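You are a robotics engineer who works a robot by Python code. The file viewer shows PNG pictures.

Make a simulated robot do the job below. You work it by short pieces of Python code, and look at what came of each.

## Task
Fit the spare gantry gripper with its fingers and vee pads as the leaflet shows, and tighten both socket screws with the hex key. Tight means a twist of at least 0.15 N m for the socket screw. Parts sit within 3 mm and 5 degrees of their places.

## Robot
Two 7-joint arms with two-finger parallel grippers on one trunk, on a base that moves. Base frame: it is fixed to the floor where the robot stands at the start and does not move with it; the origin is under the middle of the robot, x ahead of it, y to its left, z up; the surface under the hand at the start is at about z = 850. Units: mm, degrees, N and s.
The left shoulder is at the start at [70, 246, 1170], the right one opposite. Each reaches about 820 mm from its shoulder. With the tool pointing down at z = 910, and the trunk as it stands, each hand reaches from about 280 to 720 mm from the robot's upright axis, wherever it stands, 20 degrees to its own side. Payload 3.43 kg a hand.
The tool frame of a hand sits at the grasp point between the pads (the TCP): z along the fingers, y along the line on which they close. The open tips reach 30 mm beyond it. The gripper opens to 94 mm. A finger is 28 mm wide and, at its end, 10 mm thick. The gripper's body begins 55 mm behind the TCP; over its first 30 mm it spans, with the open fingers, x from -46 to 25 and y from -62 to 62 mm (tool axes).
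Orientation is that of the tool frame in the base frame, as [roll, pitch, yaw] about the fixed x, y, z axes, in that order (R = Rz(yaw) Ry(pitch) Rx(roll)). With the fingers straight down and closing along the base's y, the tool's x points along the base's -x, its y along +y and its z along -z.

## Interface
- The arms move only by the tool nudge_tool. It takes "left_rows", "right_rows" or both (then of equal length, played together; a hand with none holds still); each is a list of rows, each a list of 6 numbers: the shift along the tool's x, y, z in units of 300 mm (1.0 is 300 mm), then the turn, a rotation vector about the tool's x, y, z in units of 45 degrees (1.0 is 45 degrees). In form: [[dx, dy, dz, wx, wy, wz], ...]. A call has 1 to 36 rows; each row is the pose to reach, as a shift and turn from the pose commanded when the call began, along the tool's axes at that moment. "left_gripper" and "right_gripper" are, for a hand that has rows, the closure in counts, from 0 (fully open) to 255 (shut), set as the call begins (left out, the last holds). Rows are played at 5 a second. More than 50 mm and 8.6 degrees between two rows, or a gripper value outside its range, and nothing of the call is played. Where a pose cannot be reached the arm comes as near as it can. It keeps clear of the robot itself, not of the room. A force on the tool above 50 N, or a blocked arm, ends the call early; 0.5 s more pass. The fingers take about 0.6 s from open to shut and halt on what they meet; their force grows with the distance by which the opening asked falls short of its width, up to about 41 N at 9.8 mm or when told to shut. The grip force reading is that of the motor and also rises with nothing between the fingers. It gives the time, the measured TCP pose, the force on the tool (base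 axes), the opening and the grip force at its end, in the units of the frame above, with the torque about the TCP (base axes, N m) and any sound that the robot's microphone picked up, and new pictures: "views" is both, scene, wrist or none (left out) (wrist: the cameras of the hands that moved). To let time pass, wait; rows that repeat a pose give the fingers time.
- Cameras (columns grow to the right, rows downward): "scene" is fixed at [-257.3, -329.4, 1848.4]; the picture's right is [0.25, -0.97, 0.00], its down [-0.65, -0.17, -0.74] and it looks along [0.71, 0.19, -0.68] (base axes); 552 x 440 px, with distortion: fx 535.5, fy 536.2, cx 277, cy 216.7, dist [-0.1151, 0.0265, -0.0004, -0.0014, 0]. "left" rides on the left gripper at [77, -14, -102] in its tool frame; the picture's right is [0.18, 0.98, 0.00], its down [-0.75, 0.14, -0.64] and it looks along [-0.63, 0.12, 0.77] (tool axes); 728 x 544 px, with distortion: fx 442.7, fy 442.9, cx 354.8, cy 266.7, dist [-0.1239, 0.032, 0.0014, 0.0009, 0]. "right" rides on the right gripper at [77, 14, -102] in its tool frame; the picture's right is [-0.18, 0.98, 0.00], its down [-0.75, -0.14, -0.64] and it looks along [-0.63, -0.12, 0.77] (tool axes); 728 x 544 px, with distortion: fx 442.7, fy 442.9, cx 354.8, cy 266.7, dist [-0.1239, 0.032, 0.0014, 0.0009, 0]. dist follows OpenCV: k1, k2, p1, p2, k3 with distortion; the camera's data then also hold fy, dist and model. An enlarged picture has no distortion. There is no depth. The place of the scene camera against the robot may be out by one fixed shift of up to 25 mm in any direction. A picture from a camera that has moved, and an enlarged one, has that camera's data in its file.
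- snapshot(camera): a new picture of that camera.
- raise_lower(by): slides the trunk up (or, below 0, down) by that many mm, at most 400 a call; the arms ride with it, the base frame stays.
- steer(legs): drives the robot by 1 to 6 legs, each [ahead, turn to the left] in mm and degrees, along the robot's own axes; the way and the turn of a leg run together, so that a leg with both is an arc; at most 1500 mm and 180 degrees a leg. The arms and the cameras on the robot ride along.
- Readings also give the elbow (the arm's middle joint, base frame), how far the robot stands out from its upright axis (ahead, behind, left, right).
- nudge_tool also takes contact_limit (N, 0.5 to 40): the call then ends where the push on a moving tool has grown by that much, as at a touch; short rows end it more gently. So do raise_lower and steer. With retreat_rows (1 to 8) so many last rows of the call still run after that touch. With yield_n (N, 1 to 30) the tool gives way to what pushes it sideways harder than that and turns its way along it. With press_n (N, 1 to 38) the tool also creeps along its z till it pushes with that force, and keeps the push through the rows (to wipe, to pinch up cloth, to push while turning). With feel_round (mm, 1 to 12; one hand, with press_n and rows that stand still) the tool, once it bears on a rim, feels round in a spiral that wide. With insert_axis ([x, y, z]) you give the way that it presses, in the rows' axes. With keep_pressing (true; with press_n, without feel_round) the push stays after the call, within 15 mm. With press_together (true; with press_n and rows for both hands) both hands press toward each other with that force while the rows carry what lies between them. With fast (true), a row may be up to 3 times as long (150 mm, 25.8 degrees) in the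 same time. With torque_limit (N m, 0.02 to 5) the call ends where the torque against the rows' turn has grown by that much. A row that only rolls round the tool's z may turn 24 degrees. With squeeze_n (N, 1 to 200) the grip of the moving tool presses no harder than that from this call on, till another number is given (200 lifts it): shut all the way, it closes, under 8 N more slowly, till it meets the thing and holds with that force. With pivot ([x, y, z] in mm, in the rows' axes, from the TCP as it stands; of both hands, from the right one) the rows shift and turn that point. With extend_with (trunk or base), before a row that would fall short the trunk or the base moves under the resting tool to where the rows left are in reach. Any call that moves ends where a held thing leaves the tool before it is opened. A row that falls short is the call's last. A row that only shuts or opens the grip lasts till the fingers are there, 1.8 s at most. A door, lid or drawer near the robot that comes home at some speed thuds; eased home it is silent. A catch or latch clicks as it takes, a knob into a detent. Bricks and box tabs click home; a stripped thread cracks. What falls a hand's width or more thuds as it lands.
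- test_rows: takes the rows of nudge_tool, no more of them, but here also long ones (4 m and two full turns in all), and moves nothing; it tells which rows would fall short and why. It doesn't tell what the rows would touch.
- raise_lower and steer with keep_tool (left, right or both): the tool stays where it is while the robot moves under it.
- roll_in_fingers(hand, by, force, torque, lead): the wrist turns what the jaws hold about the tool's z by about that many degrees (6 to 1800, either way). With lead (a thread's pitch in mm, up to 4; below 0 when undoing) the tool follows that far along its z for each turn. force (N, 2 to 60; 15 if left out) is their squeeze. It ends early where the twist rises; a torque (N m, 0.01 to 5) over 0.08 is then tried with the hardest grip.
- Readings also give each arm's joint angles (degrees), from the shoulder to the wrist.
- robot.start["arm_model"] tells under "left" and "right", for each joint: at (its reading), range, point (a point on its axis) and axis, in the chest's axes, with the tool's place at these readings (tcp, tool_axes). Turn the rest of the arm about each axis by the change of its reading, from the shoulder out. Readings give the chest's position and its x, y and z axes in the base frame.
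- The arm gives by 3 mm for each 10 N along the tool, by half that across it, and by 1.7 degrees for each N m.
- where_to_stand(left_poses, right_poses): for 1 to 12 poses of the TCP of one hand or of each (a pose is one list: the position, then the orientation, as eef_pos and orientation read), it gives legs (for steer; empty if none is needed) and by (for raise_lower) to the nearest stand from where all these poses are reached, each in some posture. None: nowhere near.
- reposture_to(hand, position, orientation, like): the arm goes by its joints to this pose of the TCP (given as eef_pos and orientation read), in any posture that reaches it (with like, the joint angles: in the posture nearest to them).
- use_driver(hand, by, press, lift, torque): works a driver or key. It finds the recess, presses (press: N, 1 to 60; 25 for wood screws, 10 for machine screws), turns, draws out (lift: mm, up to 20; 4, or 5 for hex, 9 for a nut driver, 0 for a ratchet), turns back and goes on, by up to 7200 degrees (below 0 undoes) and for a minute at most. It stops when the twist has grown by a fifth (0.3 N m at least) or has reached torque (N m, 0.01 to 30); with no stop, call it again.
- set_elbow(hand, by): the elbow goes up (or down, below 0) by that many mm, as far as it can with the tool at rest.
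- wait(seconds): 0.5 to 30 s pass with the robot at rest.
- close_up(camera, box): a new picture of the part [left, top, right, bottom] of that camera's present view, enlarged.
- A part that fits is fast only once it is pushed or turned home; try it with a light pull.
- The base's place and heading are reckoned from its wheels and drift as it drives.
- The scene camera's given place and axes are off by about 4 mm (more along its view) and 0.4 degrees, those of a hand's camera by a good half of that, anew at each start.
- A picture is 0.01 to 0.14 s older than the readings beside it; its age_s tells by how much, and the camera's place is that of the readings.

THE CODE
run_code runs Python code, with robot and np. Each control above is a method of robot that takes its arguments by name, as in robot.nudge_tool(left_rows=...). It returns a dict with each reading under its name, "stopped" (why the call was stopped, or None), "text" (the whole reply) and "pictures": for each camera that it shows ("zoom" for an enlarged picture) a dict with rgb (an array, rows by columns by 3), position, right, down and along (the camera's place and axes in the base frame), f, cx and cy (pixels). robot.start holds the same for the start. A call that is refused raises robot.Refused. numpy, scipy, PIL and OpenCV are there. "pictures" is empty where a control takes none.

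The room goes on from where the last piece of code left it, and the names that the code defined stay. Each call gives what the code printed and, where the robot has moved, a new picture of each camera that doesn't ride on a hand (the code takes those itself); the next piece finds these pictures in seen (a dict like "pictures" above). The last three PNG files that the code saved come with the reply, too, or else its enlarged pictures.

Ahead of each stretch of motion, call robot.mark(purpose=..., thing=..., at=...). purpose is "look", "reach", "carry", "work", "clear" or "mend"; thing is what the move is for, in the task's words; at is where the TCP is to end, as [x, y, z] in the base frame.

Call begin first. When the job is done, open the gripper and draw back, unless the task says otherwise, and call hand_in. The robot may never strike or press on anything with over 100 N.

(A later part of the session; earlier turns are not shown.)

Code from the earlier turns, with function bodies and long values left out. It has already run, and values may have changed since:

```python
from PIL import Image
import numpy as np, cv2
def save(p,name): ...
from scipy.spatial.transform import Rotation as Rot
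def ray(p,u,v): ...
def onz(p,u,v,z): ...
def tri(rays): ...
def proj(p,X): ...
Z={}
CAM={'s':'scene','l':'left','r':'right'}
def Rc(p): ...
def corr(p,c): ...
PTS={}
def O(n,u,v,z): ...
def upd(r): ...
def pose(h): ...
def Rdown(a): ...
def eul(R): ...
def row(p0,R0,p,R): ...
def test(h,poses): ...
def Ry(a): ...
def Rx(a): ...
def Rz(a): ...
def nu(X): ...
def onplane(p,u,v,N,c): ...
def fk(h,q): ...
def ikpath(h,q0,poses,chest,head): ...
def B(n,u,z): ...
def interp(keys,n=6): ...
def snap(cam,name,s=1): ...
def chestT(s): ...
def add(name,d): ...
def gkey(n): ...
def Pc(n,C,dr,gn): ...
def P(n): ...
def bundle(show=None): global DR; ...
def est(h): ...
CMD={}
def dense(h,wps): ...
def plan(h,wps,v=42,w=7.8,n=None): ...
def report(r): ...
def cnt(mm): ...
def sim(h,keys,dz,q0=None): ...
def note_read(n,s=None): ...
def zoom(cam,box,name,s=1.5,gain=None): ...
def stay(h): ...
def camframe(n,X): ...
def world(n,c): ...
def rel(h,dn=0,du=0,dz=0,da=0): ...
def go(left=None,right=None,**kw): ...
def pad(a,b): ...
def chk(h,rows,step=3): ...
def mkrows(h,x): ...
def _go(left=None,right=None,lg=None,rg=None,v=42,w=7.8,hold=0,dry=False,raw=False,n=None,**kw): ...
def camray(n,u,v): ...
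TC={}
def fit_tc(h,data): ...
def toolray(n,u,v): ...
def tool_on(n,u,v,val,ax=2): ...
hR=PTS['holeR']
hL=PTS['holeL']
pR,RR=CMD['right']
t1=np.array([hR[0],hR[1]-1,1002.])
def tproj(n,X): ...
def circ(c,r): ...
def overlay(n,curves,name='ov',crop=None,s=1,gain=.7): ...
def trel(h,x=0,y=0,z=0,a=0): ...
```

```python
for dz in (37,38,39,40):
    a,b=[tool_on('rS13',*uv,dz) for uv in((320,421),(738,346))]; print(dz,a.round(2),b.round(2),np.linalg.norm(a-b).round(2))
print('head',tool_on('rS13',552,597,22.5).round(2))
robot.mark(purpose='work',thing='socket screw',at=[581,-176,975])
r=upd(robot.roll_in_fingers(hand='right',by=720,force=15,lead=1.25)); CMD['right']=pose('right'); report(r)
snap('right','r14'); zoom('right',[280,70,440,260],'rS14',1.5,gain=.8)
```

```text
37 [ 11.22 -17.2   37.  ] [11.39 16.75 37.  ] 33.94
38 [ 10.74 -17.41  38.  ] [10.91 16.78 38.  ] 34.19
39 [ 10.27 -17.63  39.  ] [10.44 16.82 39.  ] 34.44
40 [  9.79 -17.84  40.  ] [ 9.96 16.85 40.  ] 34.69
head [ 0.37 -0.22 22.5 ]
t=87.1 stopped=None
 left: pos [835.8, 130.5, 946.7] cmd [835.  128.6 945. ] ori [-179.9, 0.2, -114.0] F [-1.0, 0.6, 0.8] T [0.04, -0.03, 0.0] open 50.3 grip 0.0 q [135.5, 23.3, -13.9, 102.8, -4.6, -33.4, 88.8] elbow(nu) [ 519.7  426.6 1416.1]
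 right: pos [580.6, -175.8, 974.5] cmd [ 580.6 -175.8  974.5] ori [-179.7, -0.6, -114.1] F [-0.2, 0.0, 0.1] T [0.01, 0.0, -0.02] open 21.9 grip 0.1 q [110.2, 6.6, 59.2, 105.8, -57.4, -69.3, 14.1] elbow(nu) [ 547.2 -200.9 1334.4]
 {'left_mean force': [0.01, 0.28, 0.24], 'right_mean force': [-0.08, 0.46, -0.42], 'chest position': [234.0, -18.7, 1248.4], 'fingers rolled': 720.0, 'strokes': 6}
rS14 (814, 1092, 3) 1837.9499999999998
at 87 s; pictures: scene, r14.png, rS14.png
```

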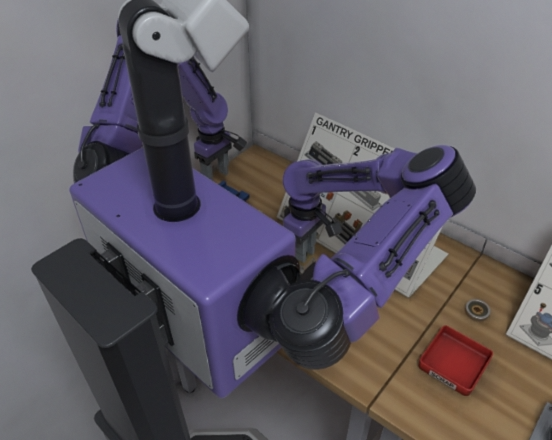

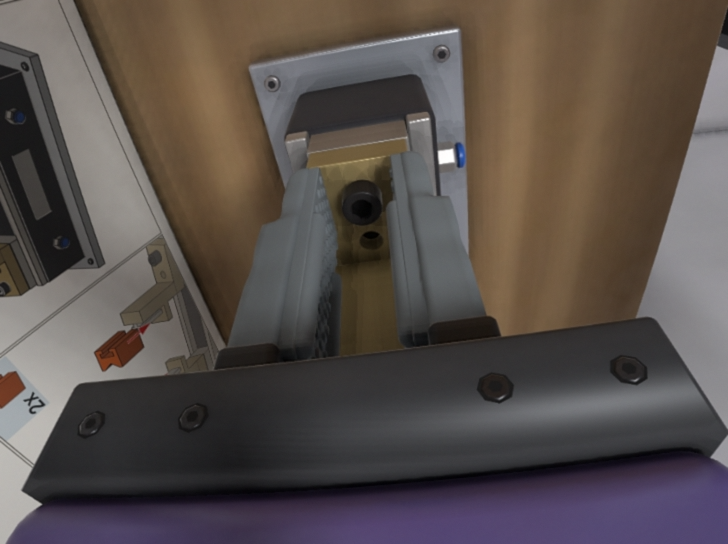

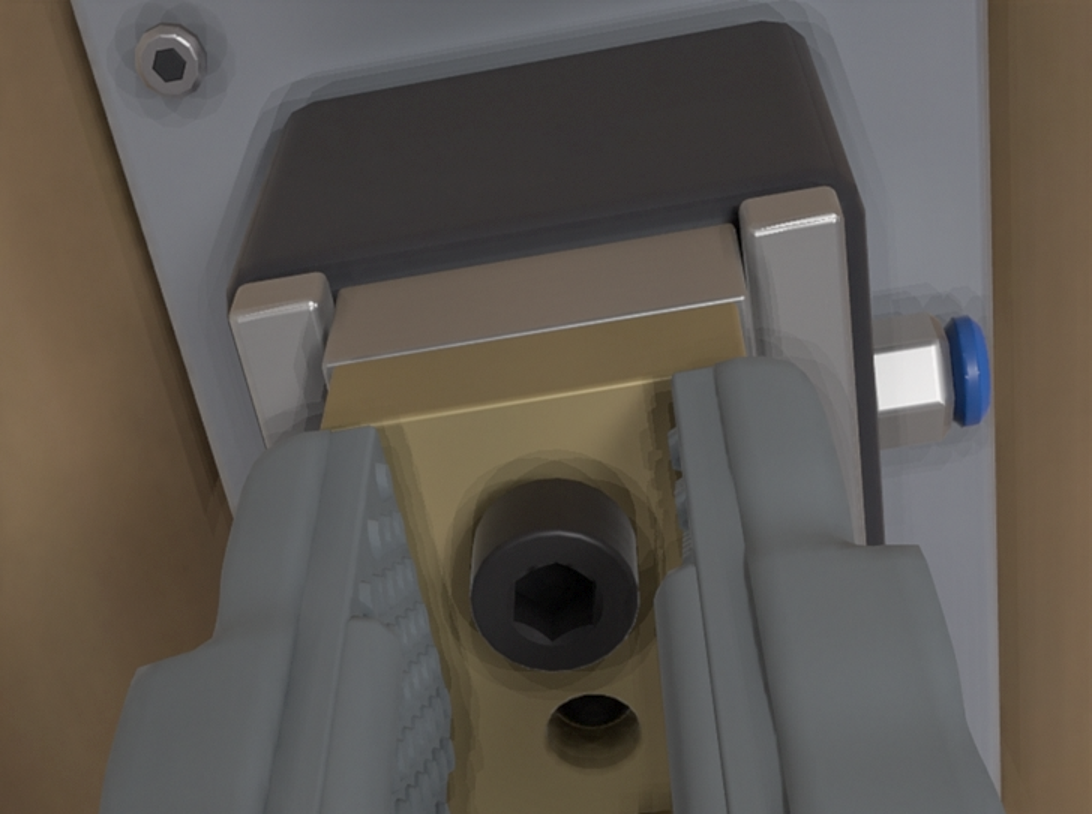

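```python
def depth_from(n,uva,uvb,wd):
    from scipy.optimize import brentq
    z=brentq(lambda z:np.linalg.norm(tool_on(n,*uva,z)-tool_on(n,*uvb,z))-wd,-20,200); return z,((tool_on(n,*uva,z)+tool_on(n,*uvb,z))/2).round(2)
print('before',depth_from('rS12',(503,426),(923,345),35.5),depth_from('rS13',(324,355),(735,281),35.5),'after',depth_from('rS14',(326,366),(745,297),35.5))
print('rails',depth_from('rS13',(230,308),(830,198),52.6),depth_from('rS14',(231,317),(842,217),52.6))
# camera pose by PnP on fixed body points
for n,pts in(('rS13',{'plateFR':(162,60),'jRof':(324,355),'jRo':(735,281)}),('rS14',{'plateFR':(169,64),'jRof':(326,366),'jRo':(745,297)})):
    print(n,{k:(proj(P(n),PTS[k])[0]-uv).round(0) for k,uv in pts.items()},P(n)['position'].round(1))
zoom('right',[325,170,400,255],'rS14b',1.5,gain=.6)
overlay('rS14b',[tproj('rS14b',circ([0.1,0,z],r)) for z,r in((22.5,6.5),(30.5,6.5))]+[tproj('rS14b',circ([-20.9,0,35],4.1))])
```

```text
before (73.69770542584408, array([12.09,  0.31, 73.7 ])) (49.32829503451657, array([11.32, -0.18, 49.33])) after (46.24138171327105, array([11.41,  0.36, 46.24]))
rails (55.13651247473342, array([14.56,  0.19, 55.14])) (52.194363163913025, array([14.44,  0.77, 52.19]))
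rS13 {'plateFR': array([7., 6.]), 'jRof': array([9., 5.]), 'jRo': array([0., 4.])} [ 539.  -239.7 1078.1]
rS14 {'plateFR': array([3., 2.]), 'jRof': array([6., 5.]), 'jRo': array([5., 4.])} [ 539.8 -237.8 1072.6]
rS14b (814, 1092, 3) 4202.85
at 87 s; pictures: rS14b.png, ov.png
```

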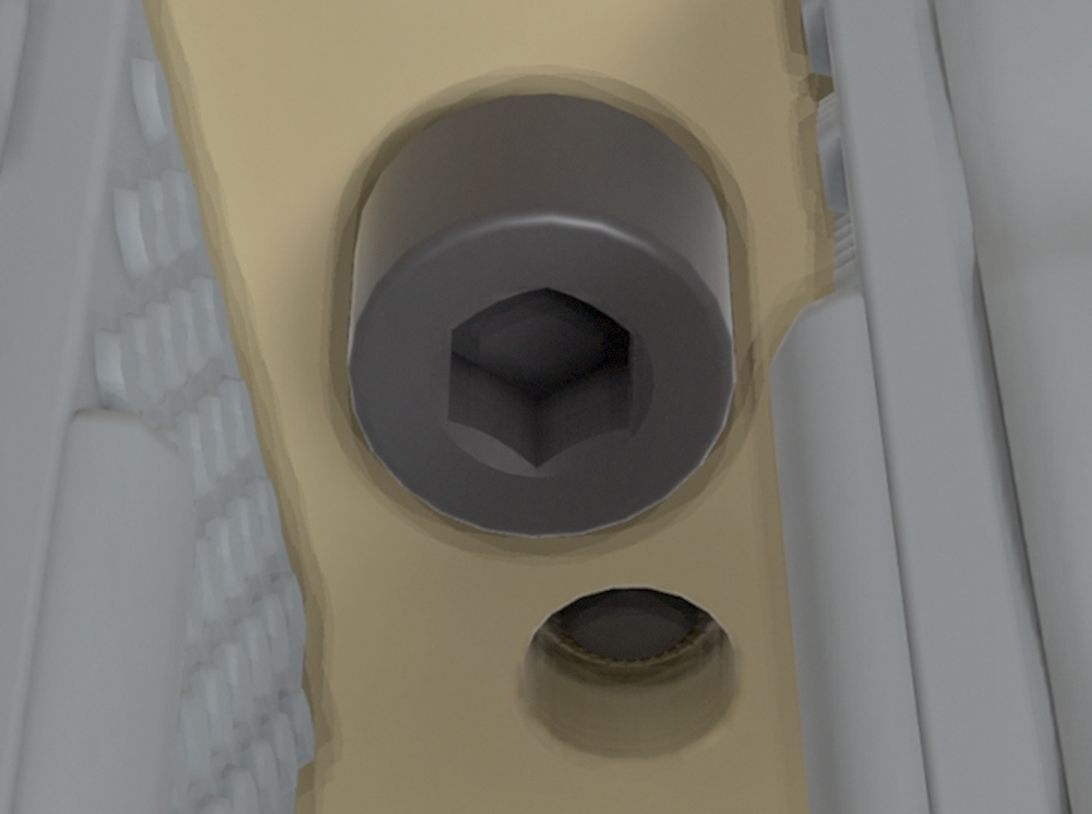

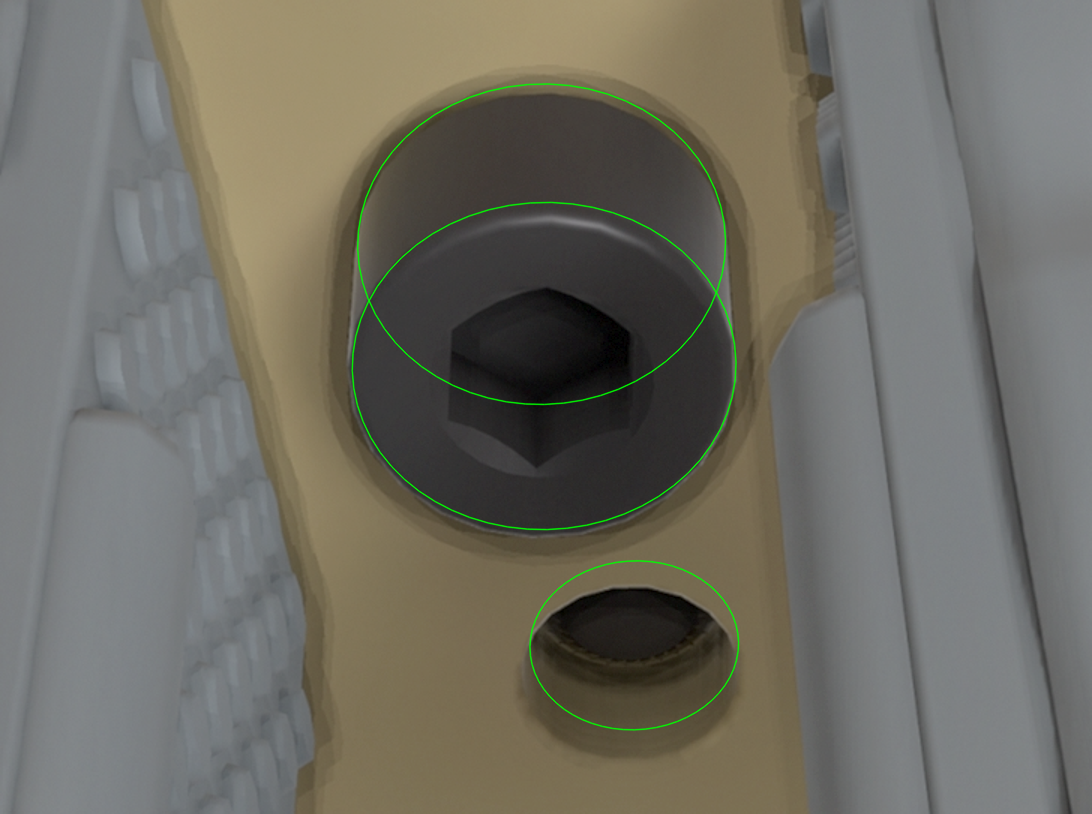

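```python
from scipy.optimize import brentq
def gap(nh,uvh,npin,uvp,ne,e1,e2,dze=10):
    def xs(zf): return tool_on(npin,*uvp,zf),(tool_on(ne,*e1,zf+dze)+tool_on(ne,*e2,zf+dze))/2
    zf=brentq(lambda z:np.linalg.norm((xs(z)[0]-xs(z)[1])[:2])-32.7,10,80); a,b=xs(zf); c=a+(b-a)*21/32.7
    zh=brentq(lambda z:tool_on(nh,*uvh,z)[0]-c[0],0,60); print('foot z',round(zf,2),'hole',c.round(2),'head z',round(zh,2),tool_on(nh,*uvh,zh).round(2),'gap',round(zf-zh-8,2))
gap('rS14b',(541,375),'rS14b',(629,672),'rS14',(326,366),(745,297))
print(tool_on('rS14b',541,375,22.5))
```

```text
foot z 30.23 hole [ 2.39  0.56 36.65] head z 18.59 [ 2.39  0.28 18.59] gap 3.64
[-0.0622215  -0.11941553 22.5       ]
at 87 s; pictures: none, as the robot has not moved
```

```python
r=upd(robot.roll_in_fingers(hand='right',by=960,force=12,lead=1.25)); CMD['right']=pose('right'); report(r)
zoom('right',[280,70,440,260],'rS15',1.5,gain=.8); zoom('right',[325,170,400,255],'rS15b',1.5,gain=.6)
```

```text
t=146.7 stopped=None
 left: pos [835.6, 130.3, 946.8] cmd [835.  128.6 945. ] ori [-179.9, 0.2, -114.1] F [0.5, 0.8, 0.3] T [0.0, 0.0, 0.0] open 50.3 grip 0.0 q [136.9, 23.3, -14.1, 103.3, -4.9, -34.4, 89.4] elbow(nu) [ 515.6  426.1 1413.4]
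 right: pos [579.1, -174.9, 972.1] cmd [ 579.1 -174.9  972.1] ori [179.2, -0.6, -30.0] F [1.1, 0.1, 0.7] T [0.0, 0.01, 0.03] open 20.9 grip 0.1 q [83.7, 15.7, 83.0, 106.1, -67.5, -101.5, -56.2] elbow(nu) [ 550.1 -239.5 1207.4]
 {'left_mean force': [0.11, 0.02, 0.1], 'right_mean force': [-0.11, -0.33, 0.42], 'chest position': [232.9, -19.7, 1240.2], 'fingers rolled': 816.0, 'strokes': 6}
rS15 (814, 1092, 3) 1837.9499999999998
rS15b (814, 1092, 3) 4202.85
at 147 s; pictures: scene, rS15.png, rS15b.png
```

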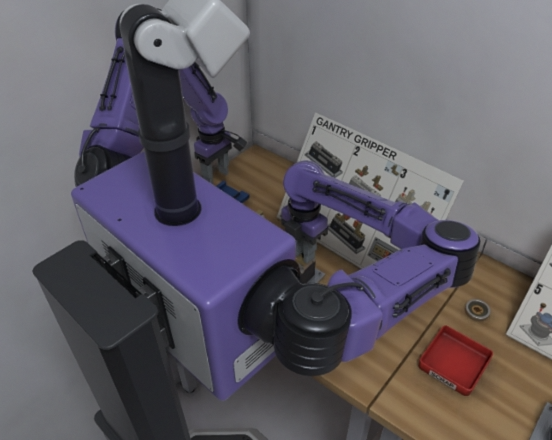

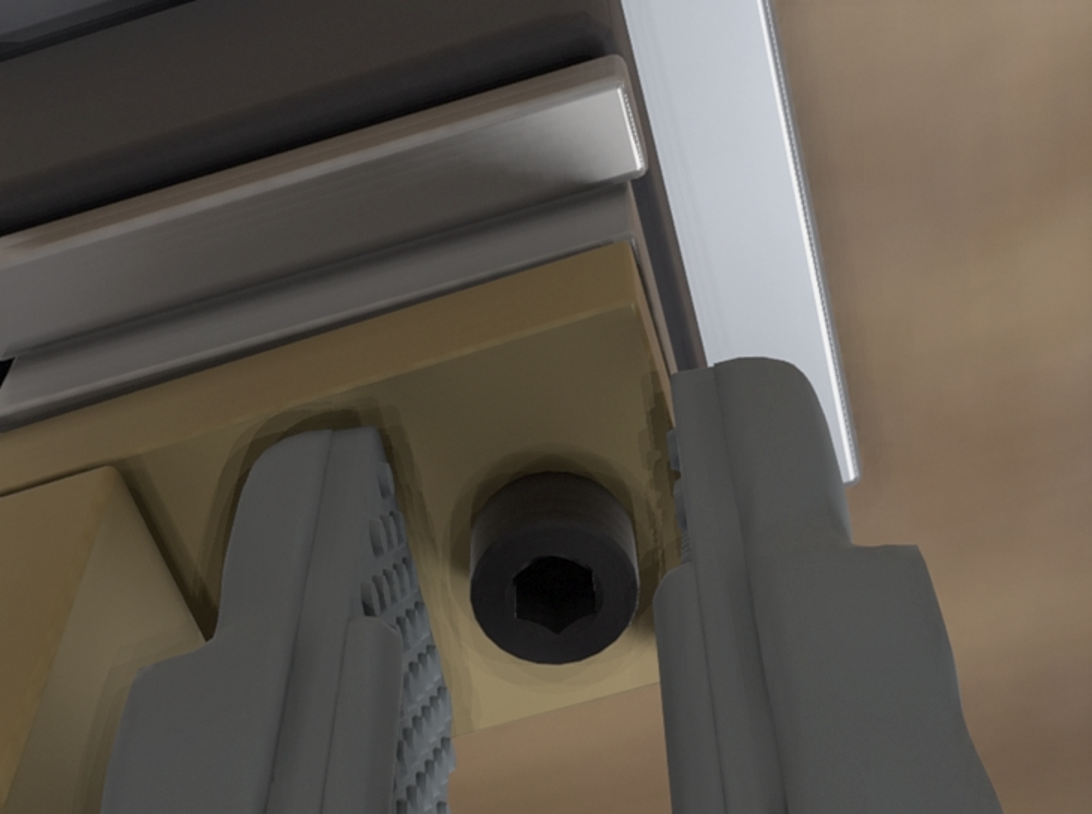

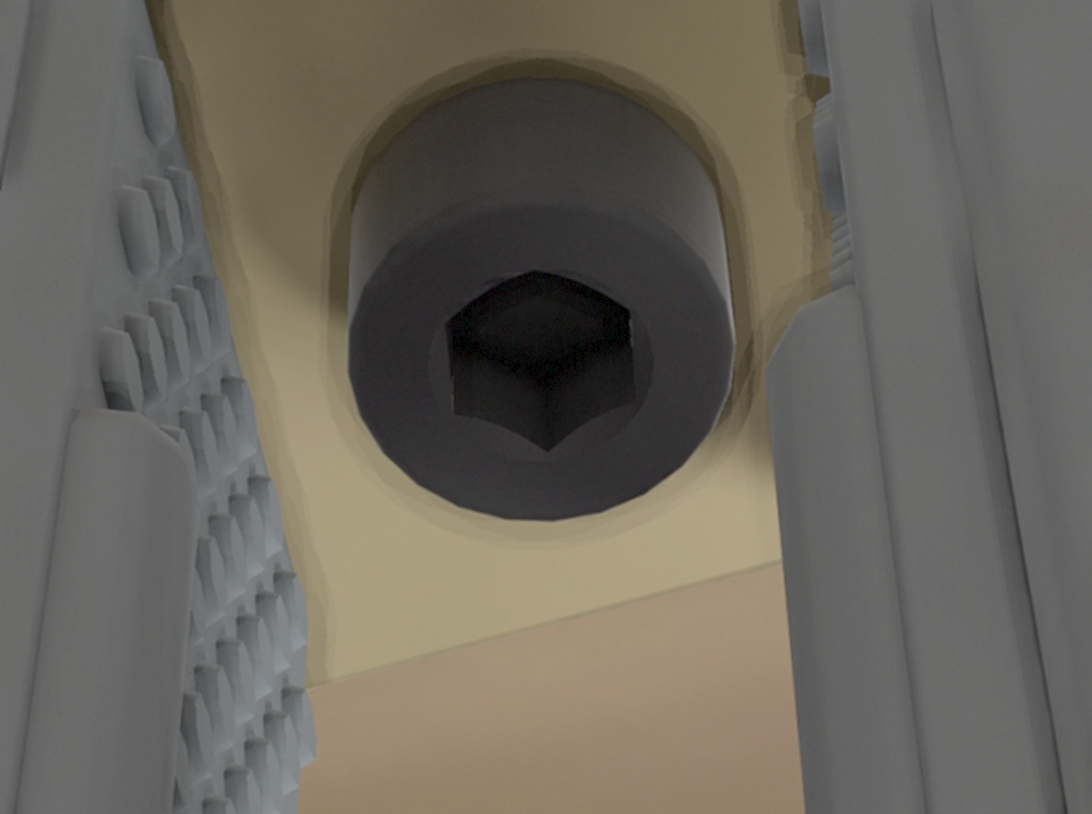

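```python
print([l for l in r['text'].split('\n') if not l.startswith(('left','right','chest'))])
for zf in (30,31,32,33):
    a=tool_on('rS15',637,302,zf); b=tool_on('rS15',108,466,zf); c=tool_on('rS15b',320,685,zf); d=tool_on('rS15b',778,560,zf)
    e=(b-a)/np.linalg.norm(b-a); w=np.array([e[1],-e[0],0]); w*=np.sign((c-a)@w); wd=((c+d)/2-a)@w
    hole=a+e*np.linalg.norm(b-a)*11.7/41.7+w*wd/2
    zh=brentq(lambda z:tool_on('rS15b',541,360,z)[0]-hole[0],0,60)
    print(zf,'len',np.linalg.norm(b-a).round(2),'wid',wd.round(2),'hole',hole.round(2),'head',tool_on('rS15b',541,360,zh).round(2),'gap',round(zf-zh-8,2))
```

```text
['time: 146.7', 'trunk travel left (down, up): [-826.0, 14.0]', 'robot x, y, heading: [231.5, -19.7, -29.2]', 'stands out: [508.0, 272.0, 472.0, 351.0]', 'fingers rolled: 816.0', 'strokes: 6']
30 len 42.92 wid 33.22 hole [ 1.46 -0.16 30.  ] head [ 1.46  0.14 20.99] gap 1.01
31 len 43.25 wid 33.48 hole [ 0.88 -0.25 31.  ] head [ 0.88  0.04 21.92] gap 1.08
32 len 43.58 wid 33.74 hole [ 0.3  -0.35 32.  ] head [ 0.3  -0.05 22.85] gap 1.15
33 len 43.92 wid 34.0 hole [-0.27 -0.44 33.  ] head [-0.27 -0.14 23.78] gap 1.22
at 147 s; pictures: none, as the robot has not moved
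```

```python
p,R,p2,R2=est('right'); print(p,p2); CMD['right']=((p+p2)/2,Rot.from_matrix(np.stack([R,R2])).mean().as_matrix())
sR=PTS['scR']; RS=Rdown(150); g2=np.array([sR[0],sR[1],903.9])
W=[rel('right',dz=16),(B(601,10,985),RS),([g2[0],g2[1],925],RS),(g2,RS)]
go(right=W,dry=True)
robot.mark(purpose='reach',thing='socket screw',at=g2.round(0).tolist())
r=go(right=W,v=28,rg=cnt(27))
zoom('right',[290,110,440,260],'rS16',1.5,gain=.7)
```

```text
[ 579.1 -174.9  972.1] [ 580.28274994 -174.35208276  972.4502545 ]
8 rows: every row is in reach
t=149.3 stopped=None
 left: pos [835.5, 130.2, 946.9] cmd [835.  128.6 945. ] ori [-179.9, 0.2, -114.1] F [0.8, 0.2, 0.0] T [-0.06, 0.0, 0.01] open 50.3 grip 0.0 q [136.8, 23.3, -14.1, 103.3, -4.9, -34.4, 89.4] elbow(nu) [ 515.6  426.1 1413.4]
 right: pos [515.5, -319.4, 903.4] cmd [ 515.1 -320.3  903.9] ori [180.0, 0.0, -30.0] F [0.2, -0.7, -0.9] T [-0.01, -0.02, 0.01] open 26.9 grip 0.1 q [73.8, 45.2, 81.3, 117.6, -82.2, -93.0, -75.7] elbow(nu) [ 470.8 -371.6 1173.3]
 {"right joints allow a turn about the tool's z of": [250.0, -90.0], 'chest position': [232.7, -19.8, 1240.5]}
rS16 (814, 1092, 3) 2350.8
at 149 s; pictures: scene, rS16.png
```

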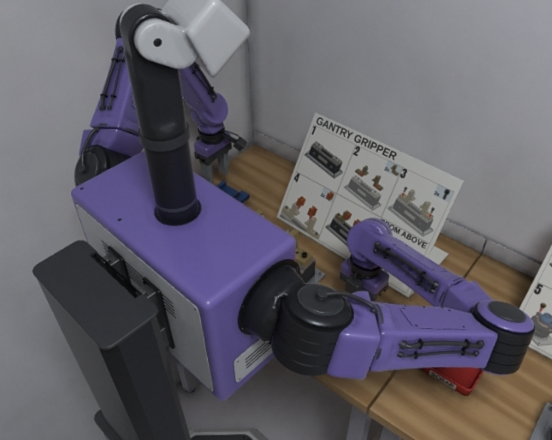

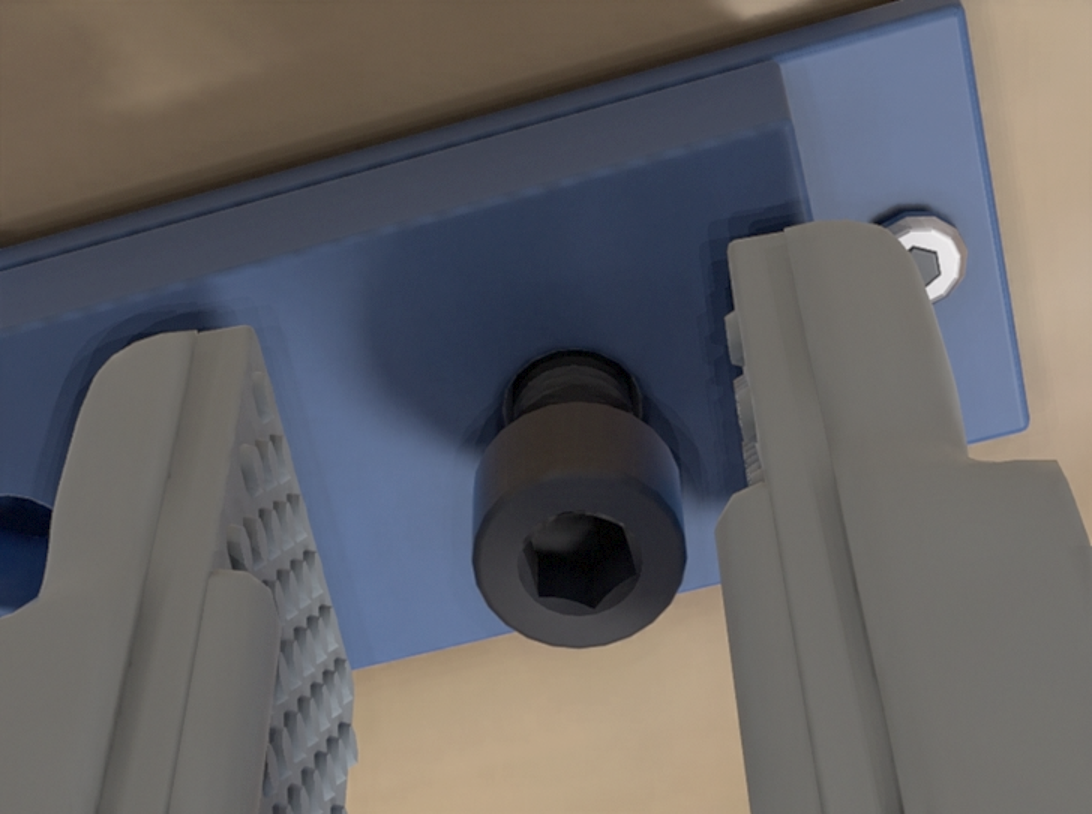

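```python
for z in (22,22.5,23,23.5): print(tool_on('rS16',580,563,z).round(2))
print(TC['right'][0]+TC['right'][1]@camframe('rS16',PTS['scR']))
o=tool_on('rS16',580,563,22.7)
r=go(right=[trel('right',o[0]-.1,o[1]+.25,0)]*3,raw=True)
r=go(right=stay('right'),raw=True,rg=255)
zoom('right',[310,140,420,250],'rS17',1.5,gain=.7)
```

```text
[-1.8  2.7 22. ]
[-2.12  2.66 22.5 ]
[-2.44  2.62 23.  ]
[-2.77  2.58 23.5 ]
[-1.20775308  0.88551588 20.55068671]
t=150.0 stopped=None
 left: pos [835.5, 130.2, 946.9] cmd [835.  128.6 945. ] ori [-179.9, 0.2, -114.1] F [0.5, -0.6, 0.6] T [0.02, 0.02, 0.02] open 50.3 grip 0.1 q [136.8, 23.3, -14.1, 103.3, -4.9, -34.4, 89.4] elbow(nu) [ 515.6  426.1 1413.4]
 right: pos [513.1, -321.5, 903.1] cmd [ 511.6 -321.6  903.9] ori [180.0, -0.1, -30.0] F [0.6, -0.3, 0.6] T [0.03, -0.02, 0.01] open 26.9 grip 0.0 q [73.8, 45.9, 81.1, 118.4, -82.6, -92.8, -75.7] elbow(nu) [ 468.2 -373.4 1173.9]
 {'left_mean force': [0.03, -0.07, -0.08], 'right_mean force': [-0.63, 0.05, 0.16], "right joints allow a turn about the tool's z of": [250.0, -90.0], 'chest position': [232.7, -19.9, 1240.5]}
t=150.6 stopped=None
 left: pos [835.6, 130.2, 946.8] cmd [835.  128.6 945. ] ori [-179.9, 0.2, -114.1] F [0.2, -0.1, 0.6] T [0.01, -0.02, 0.0] open 50.3 grip 0.1 q [136.8, 23.3, -14.1, 103.3, -4.9, -34.4, 89.4] elbow(nu) [ 515.6  426.1 1413.4]
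 right: pos [513.4, -321.6, 902.8] cmd [ 511.6 -321.6  903.9] ori [180.0, -0.1, -30.0] F [0.5, 0.4, 0.3] T [0.01, -0.03, 0.01] open 11.6 grip 40.9 q [73.8, 45.8, 81.1, 118.3, -82.5, -92.8, -75.7] elbow(nu) [ 468.2 -373.4 1173.9]
 {'left_mean force': [-0.34, 0.19, 0.22], 'right_mean force': [0.08, 0.07, -0.26], "right joints allow a turn about the tool's z of": [250.0, -90.0], 'chest position': [232.9, -19.8, 1240.5]}
rS17 (814, 1092, 3) 3225.4500000000003
at 151 s; pictures: scene, rS17.png
```

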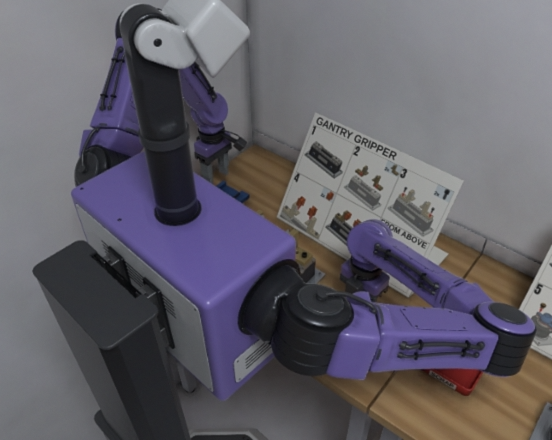

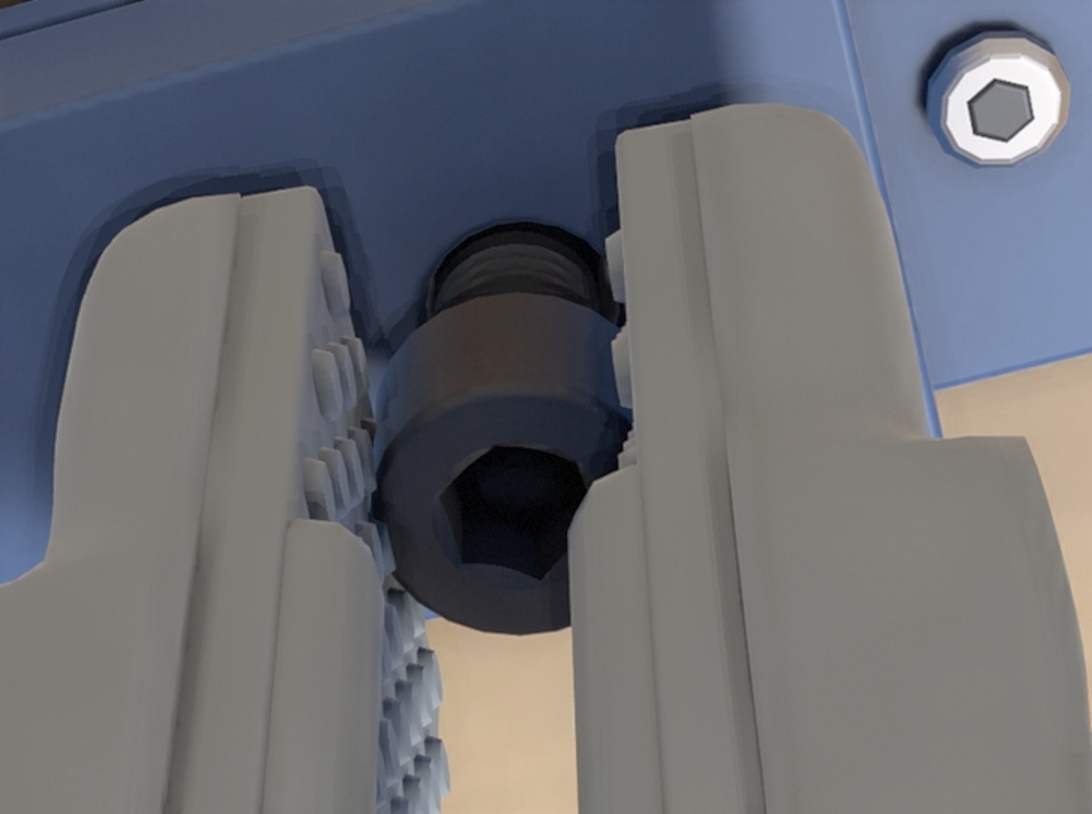

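```python
t2=np.array([hL[0]-2,hL[1]-1,1002.])
W=[rel('right',dz=26),(B(596,10,1025),RS),(B(598,140,1062),RS),(B(599,240,1055),RS),(t2+[0,0,22],RS),(t2,RS)]
PL=go(right=W,dry=True); chk('right',PL['right'],3)
```

```text
13 rows: every row is in reach
  right [599.4 -77.3 920.3] [ 76.  47.  82. 120. -80. -95. -75.] 0.0 [ 467.8 -377.7 1182.9]
  right [ 596.7  -15.1 1010.2] [  88.   37.   85.  121.  -62. -103.  -63.] 0.0 [ 509.4 -338.  1229.7]
  right [ 597.2   97.9 1057.1] [  95.   14.   87.  106.  -53. -105.  -54.] 0.0 [ 554.4 -234.8 1262.8]
  right [ 598.7  220.4 1058. ] [  94.  -10.   87.   82.  -52. -106.  -54.] 0.0 [ 555.7 -112.4 1261. ]
  right [ 599.4  262.4 1002. ] [  88.  -19.   84.   70.  -59. -101.  -58.] 0.0 [ 542.7  -66.6 1227.5]
at 151 s; pictures: scene
```

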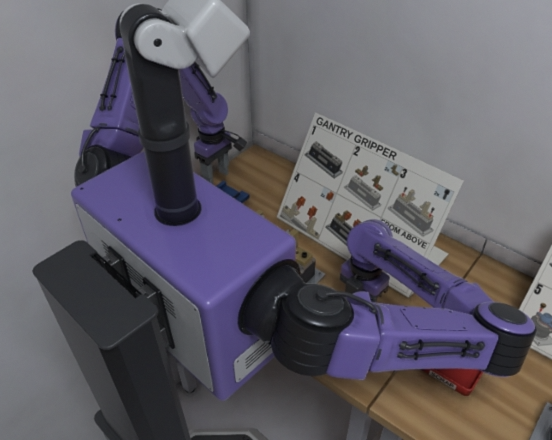

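```python
robot.mark(purpose='carry',thing='socket screw',at=[round(t2[0]),round(t2[1]),978])
print([nu(p).tolist() for p,R in plan('right',W,v=32)][-6:])
r=go(right=W,v=32)
snap('right','r18'); zoom('right',[280,40,440,260],'rS18',2,gain=.8)
```

```text
[[598.4, 181.7, 1061.0], [598.7, 211.8, 1058.9], [599.0, 241.7, 1054.5], [599.4, 260.8, 1032.0], [599.4, 262.4, 1012.1], [599.4, 262.4, 1002.0]]
t=154.5 stopped=None
 left: pos [835.7, 130.5, 946.8] cmd [835.  128.6 945. ] ori [-179.9, 0.2, -114.1] F [-0.7, -0.4, -0.3] T [-0.03, -0.03, 0.04] open 50.3 grip 0.2 q [136.8, 23.4, -14.0, 103.3, -5.2, -34.3, 89.6] elbow(nu) [ 515.6  426.1 1413.4]
 right: pos [654.4, -12.7, 1002.0] cmd [ 654.2  -13.2 1002. ] ori [180.0, -0.1, -30.0] F [-0.5, 0.0, 0.7] T [-0.01, 0.02, -0.02] open 11.5 grip 41.2 q [86.8, -19.5, 84.3, 69.7, -59.7, -102.0, -57.9] elbow(nu) [ 543.5  -66.  1223.7]
 {"right joints allow a turn about the tool's z of": [110.0, -120.0], 'chest position': [233.2, -19.3, 1241.1]}
rS18 (1086, 1456, 3) 2098.2
at 155 s; pictures: scene, r18.png, rS18.png
```

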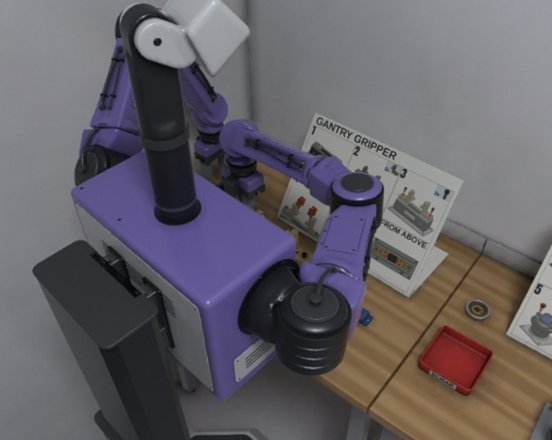

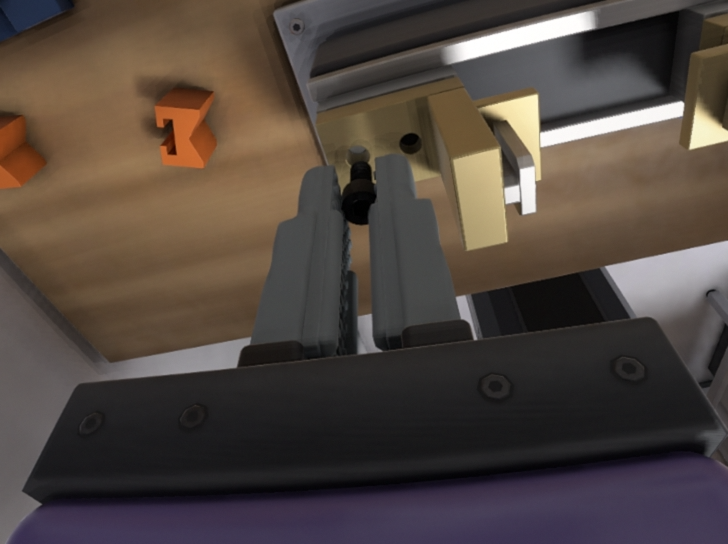

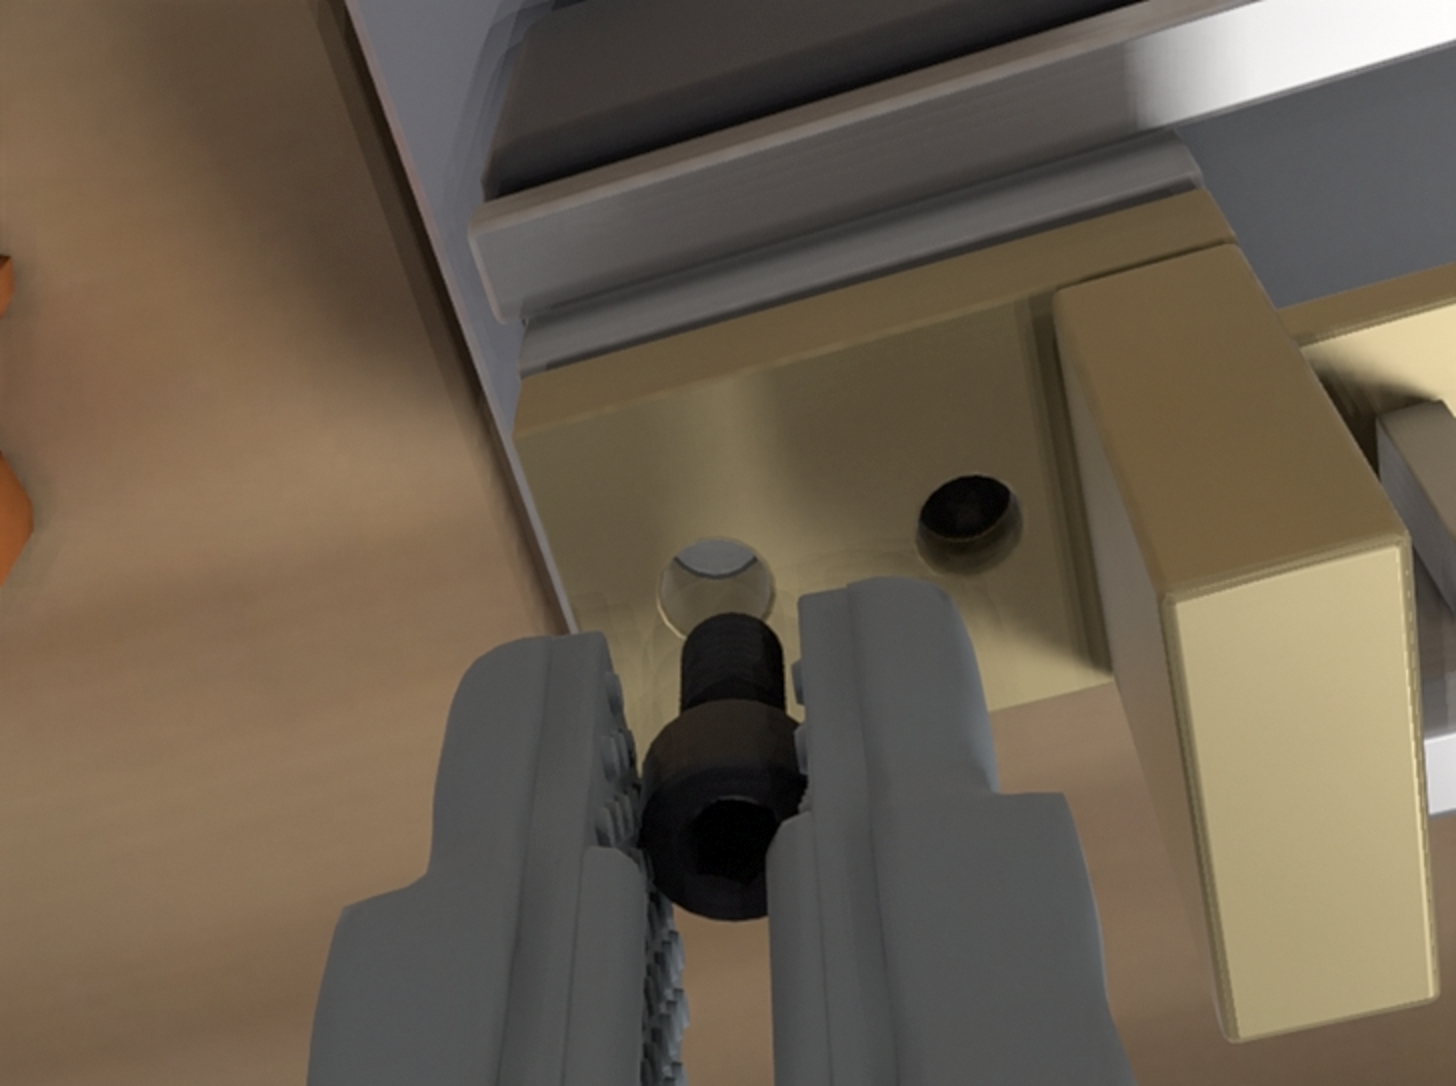

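```python
print(depth_from('rS18',(513,435),(1238,242),55.8),depth_from('rS18',(717,591),(969,523),21))
for z in (61,62,63): print(tool_on('rS18',717,591,z).round(2))
print('tip',tool_on('rS18',732,664,48.5).round(2),tool_on('rS12',726,666,48.5).round(2))
zoom('right',[140,70,235,185],'rP18',1.5); zoom('right',[420,70,560,260],'rR18',1.5);zoom('right',[0,90,70,205],'rP18b',1.5)
```

```text
(60.03436222026585, array([18.34, 13.31, 60.03])) (60.662459241862564, array([ 1.19,  9.07, 60.66]))
[ 0.01 -1.4  61.  ]
[-0.47 -1.49 62.  ]
[-0.94 -1.57 63.  ]
tip [-0.26 -0.31 48.5 ] [-0.35 -0.79 48.5 ]
rP18 (814, 1092, 3) 2872.3500000000004
rR18 (814, 1092, 3) 1796.25
rP18b (814, 1092, 3) 2773.95
at 155 s; pictures: rP18.png, rR18.png, rP18b.png
```

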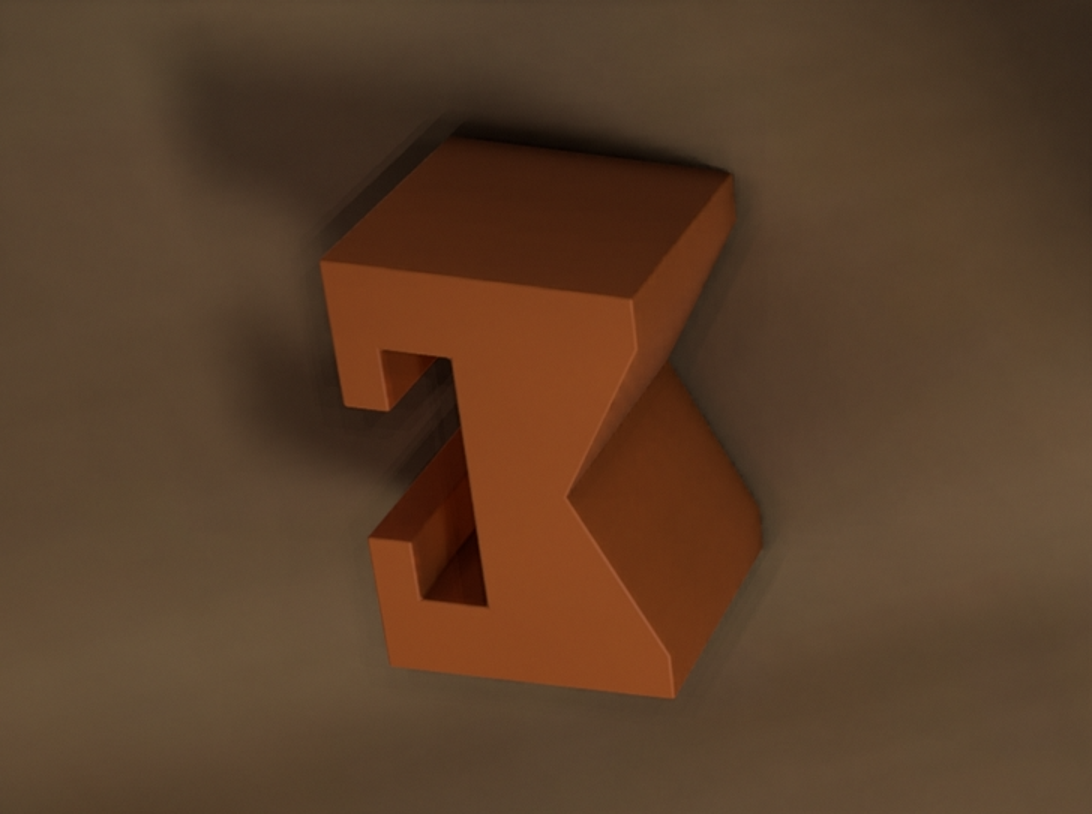

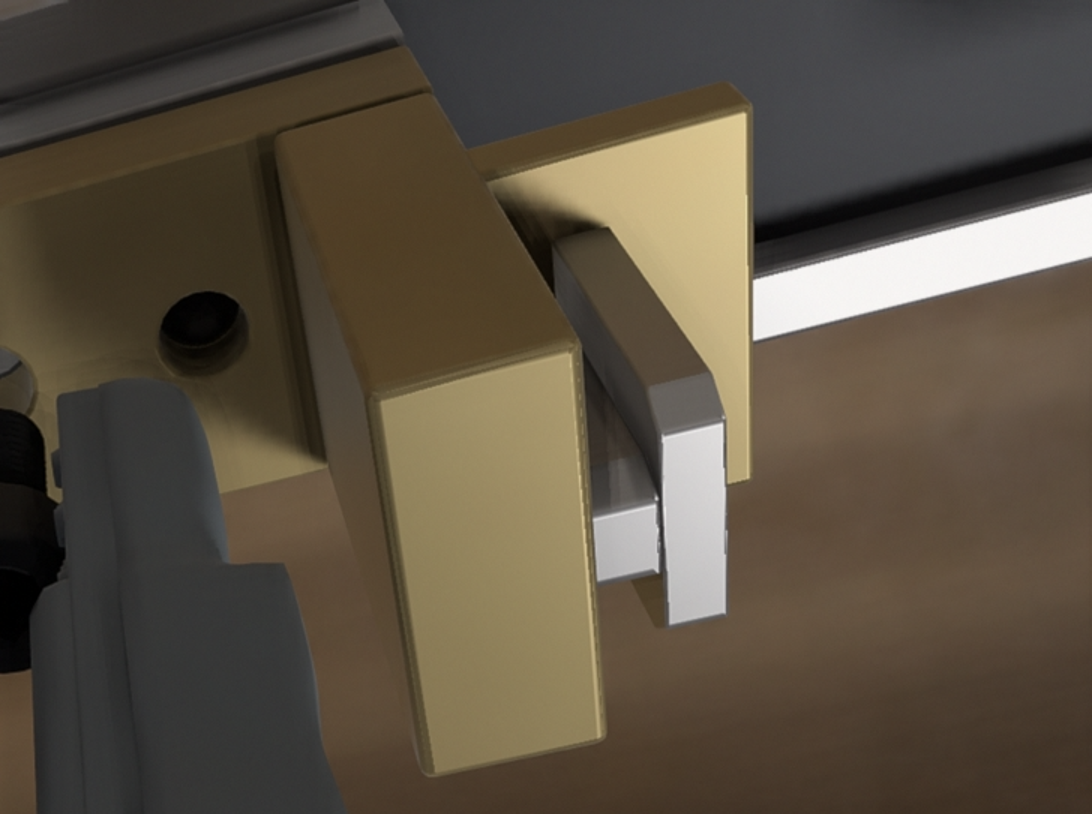

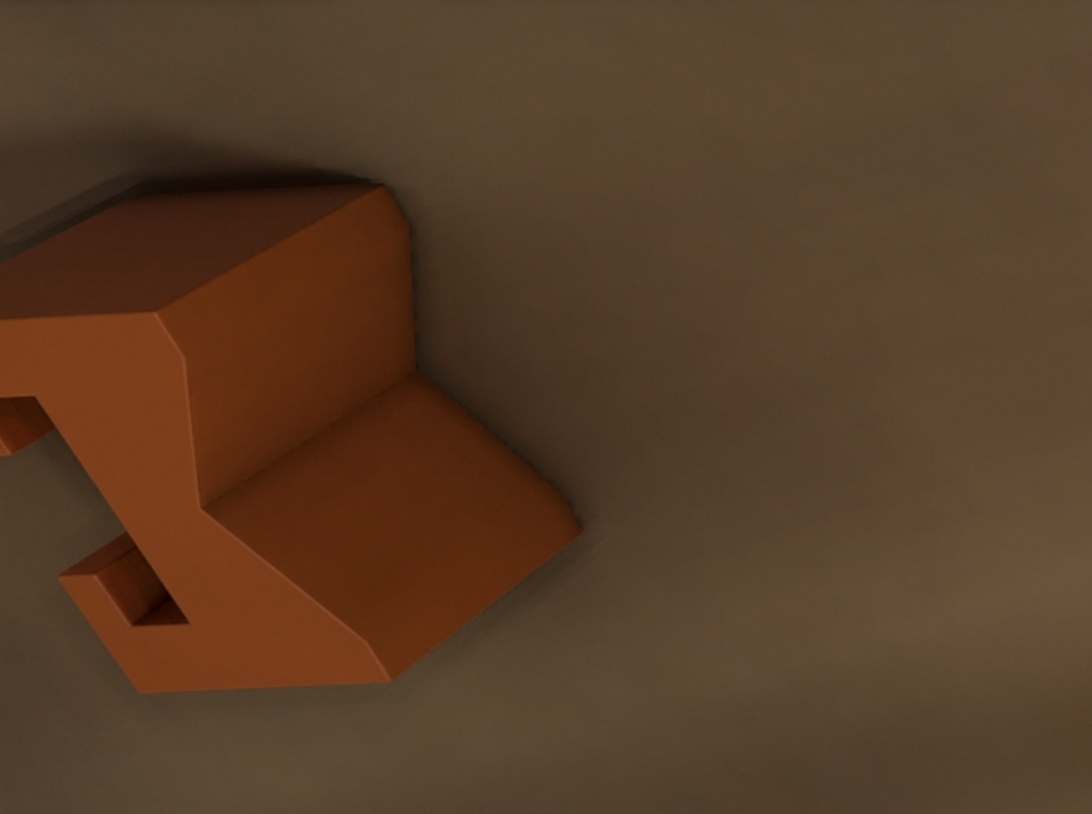

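```python
r=go(right=[trel('right',.1,-1.1,z) for z in (4,8,11,14,17,20,22,24,25.5)],raw=True,contact_limit=5)
print(CMD['right'][0])
zoom('right',[280,70,440,260],'rS19',1.5,gain=.8)
```

```text
t=156.7 stopped=None
 left: pos [835.7, 130.3, 946.7] cmd [835.  128.6 945. ] ori [-179.9, 0.2, -114.1] F [-0.4, 0.9, 0.8] T [0.01, 0.01, 0.01] open 50.3 grip 0.1 q [136.8, 23.4, -14.0, 103.2, -5.2, -34.3, 89.6] elbow(nu) [ 515.6  426.1 1413.4]
 right: pos [657.2, -12.8, 976.4] cmd [654.9 -12.3 976.5] ori [179.9, 0.0, -30.0] F [-0.3, -1.1, -1.6] T [0.0, 0.07, 0.03] open 11.6 grip 40.9 q [84.6, -20.3, 81.9, 68.0, -62.1, -99.1, -59.8] elbow(nu) [ 541.1  -61.2 1211.5]
 {"right joints allow a turn about the tool's z of": [110.0, -110.0], 'chest position': [233.1, -19.6, 1241.0]}
[654.88205824 -12.28972103 976.5       ]
rS19 (814, 1092, 3) 1837.9499999999998
at 157 s; pictures: scene, rS19.png
```

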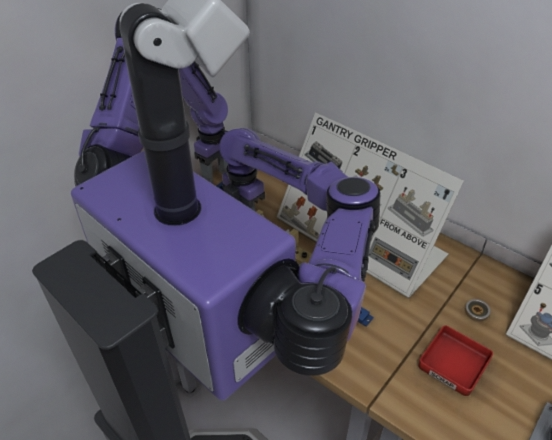

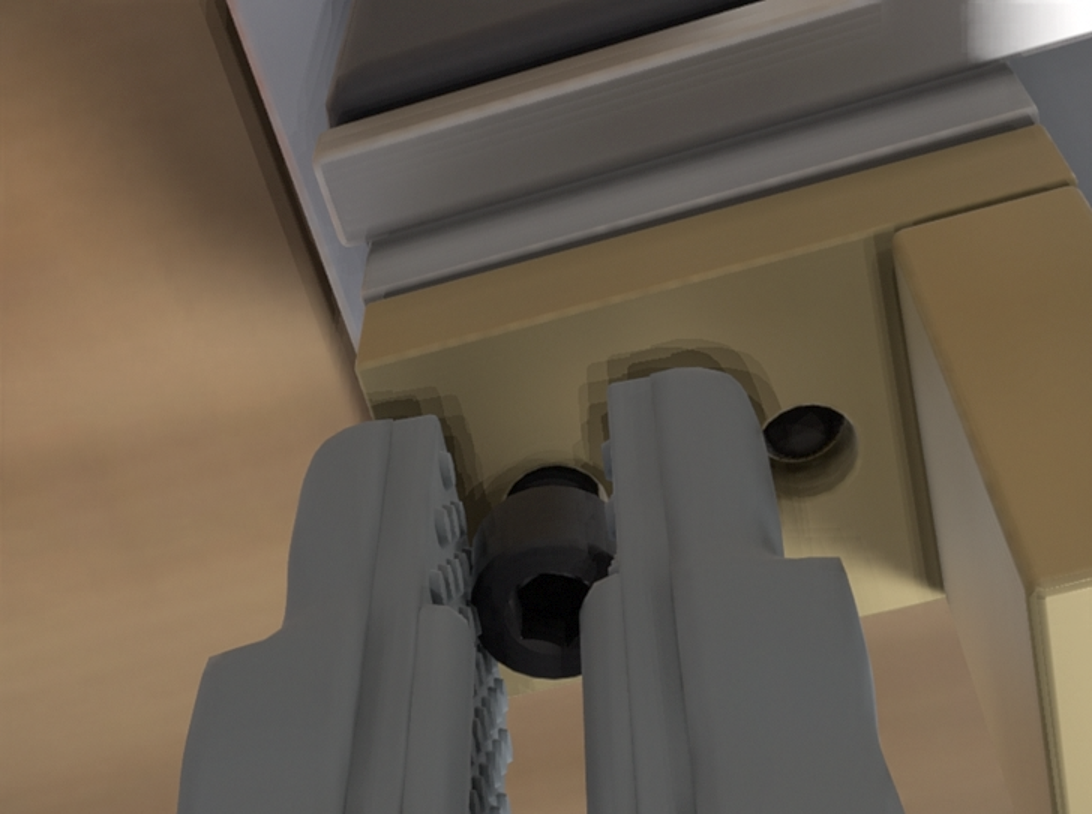

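```python
print(depth_from('rS19',(357,366),(1078,184),55.8))
for z in (35,36,37):
    a,b,c=tool_on('rS19',357,366,z),tool_on('rS19',1078,184,z),tool_on('rS19',808,450,z); e=(a-b)/np.linalg.norm(a-b); print(z,(c+21*e).round(2))
zoom('right',[325,165,400,255],'rS19b',1.5,gain=.5)
overlay('rS19b',[tproj('rS19b',circ([0.1,-.2,z],r)) for z,r in((22.5,6.5),(30.5,6.5),(36,4.5))],gain=.5)
```

```text
(36.062999634885195, array([17.76, 14.91, 36.06]))
35 [ 0.87  0.27 35.  ]
36 [ 0.32  0.34 36.  ]
37 [-0.23  0.41 37.  ]
rS19b (814, 1092, 3) 3966.75
at 157 s; pictures: rS19b.png, ov.png
```

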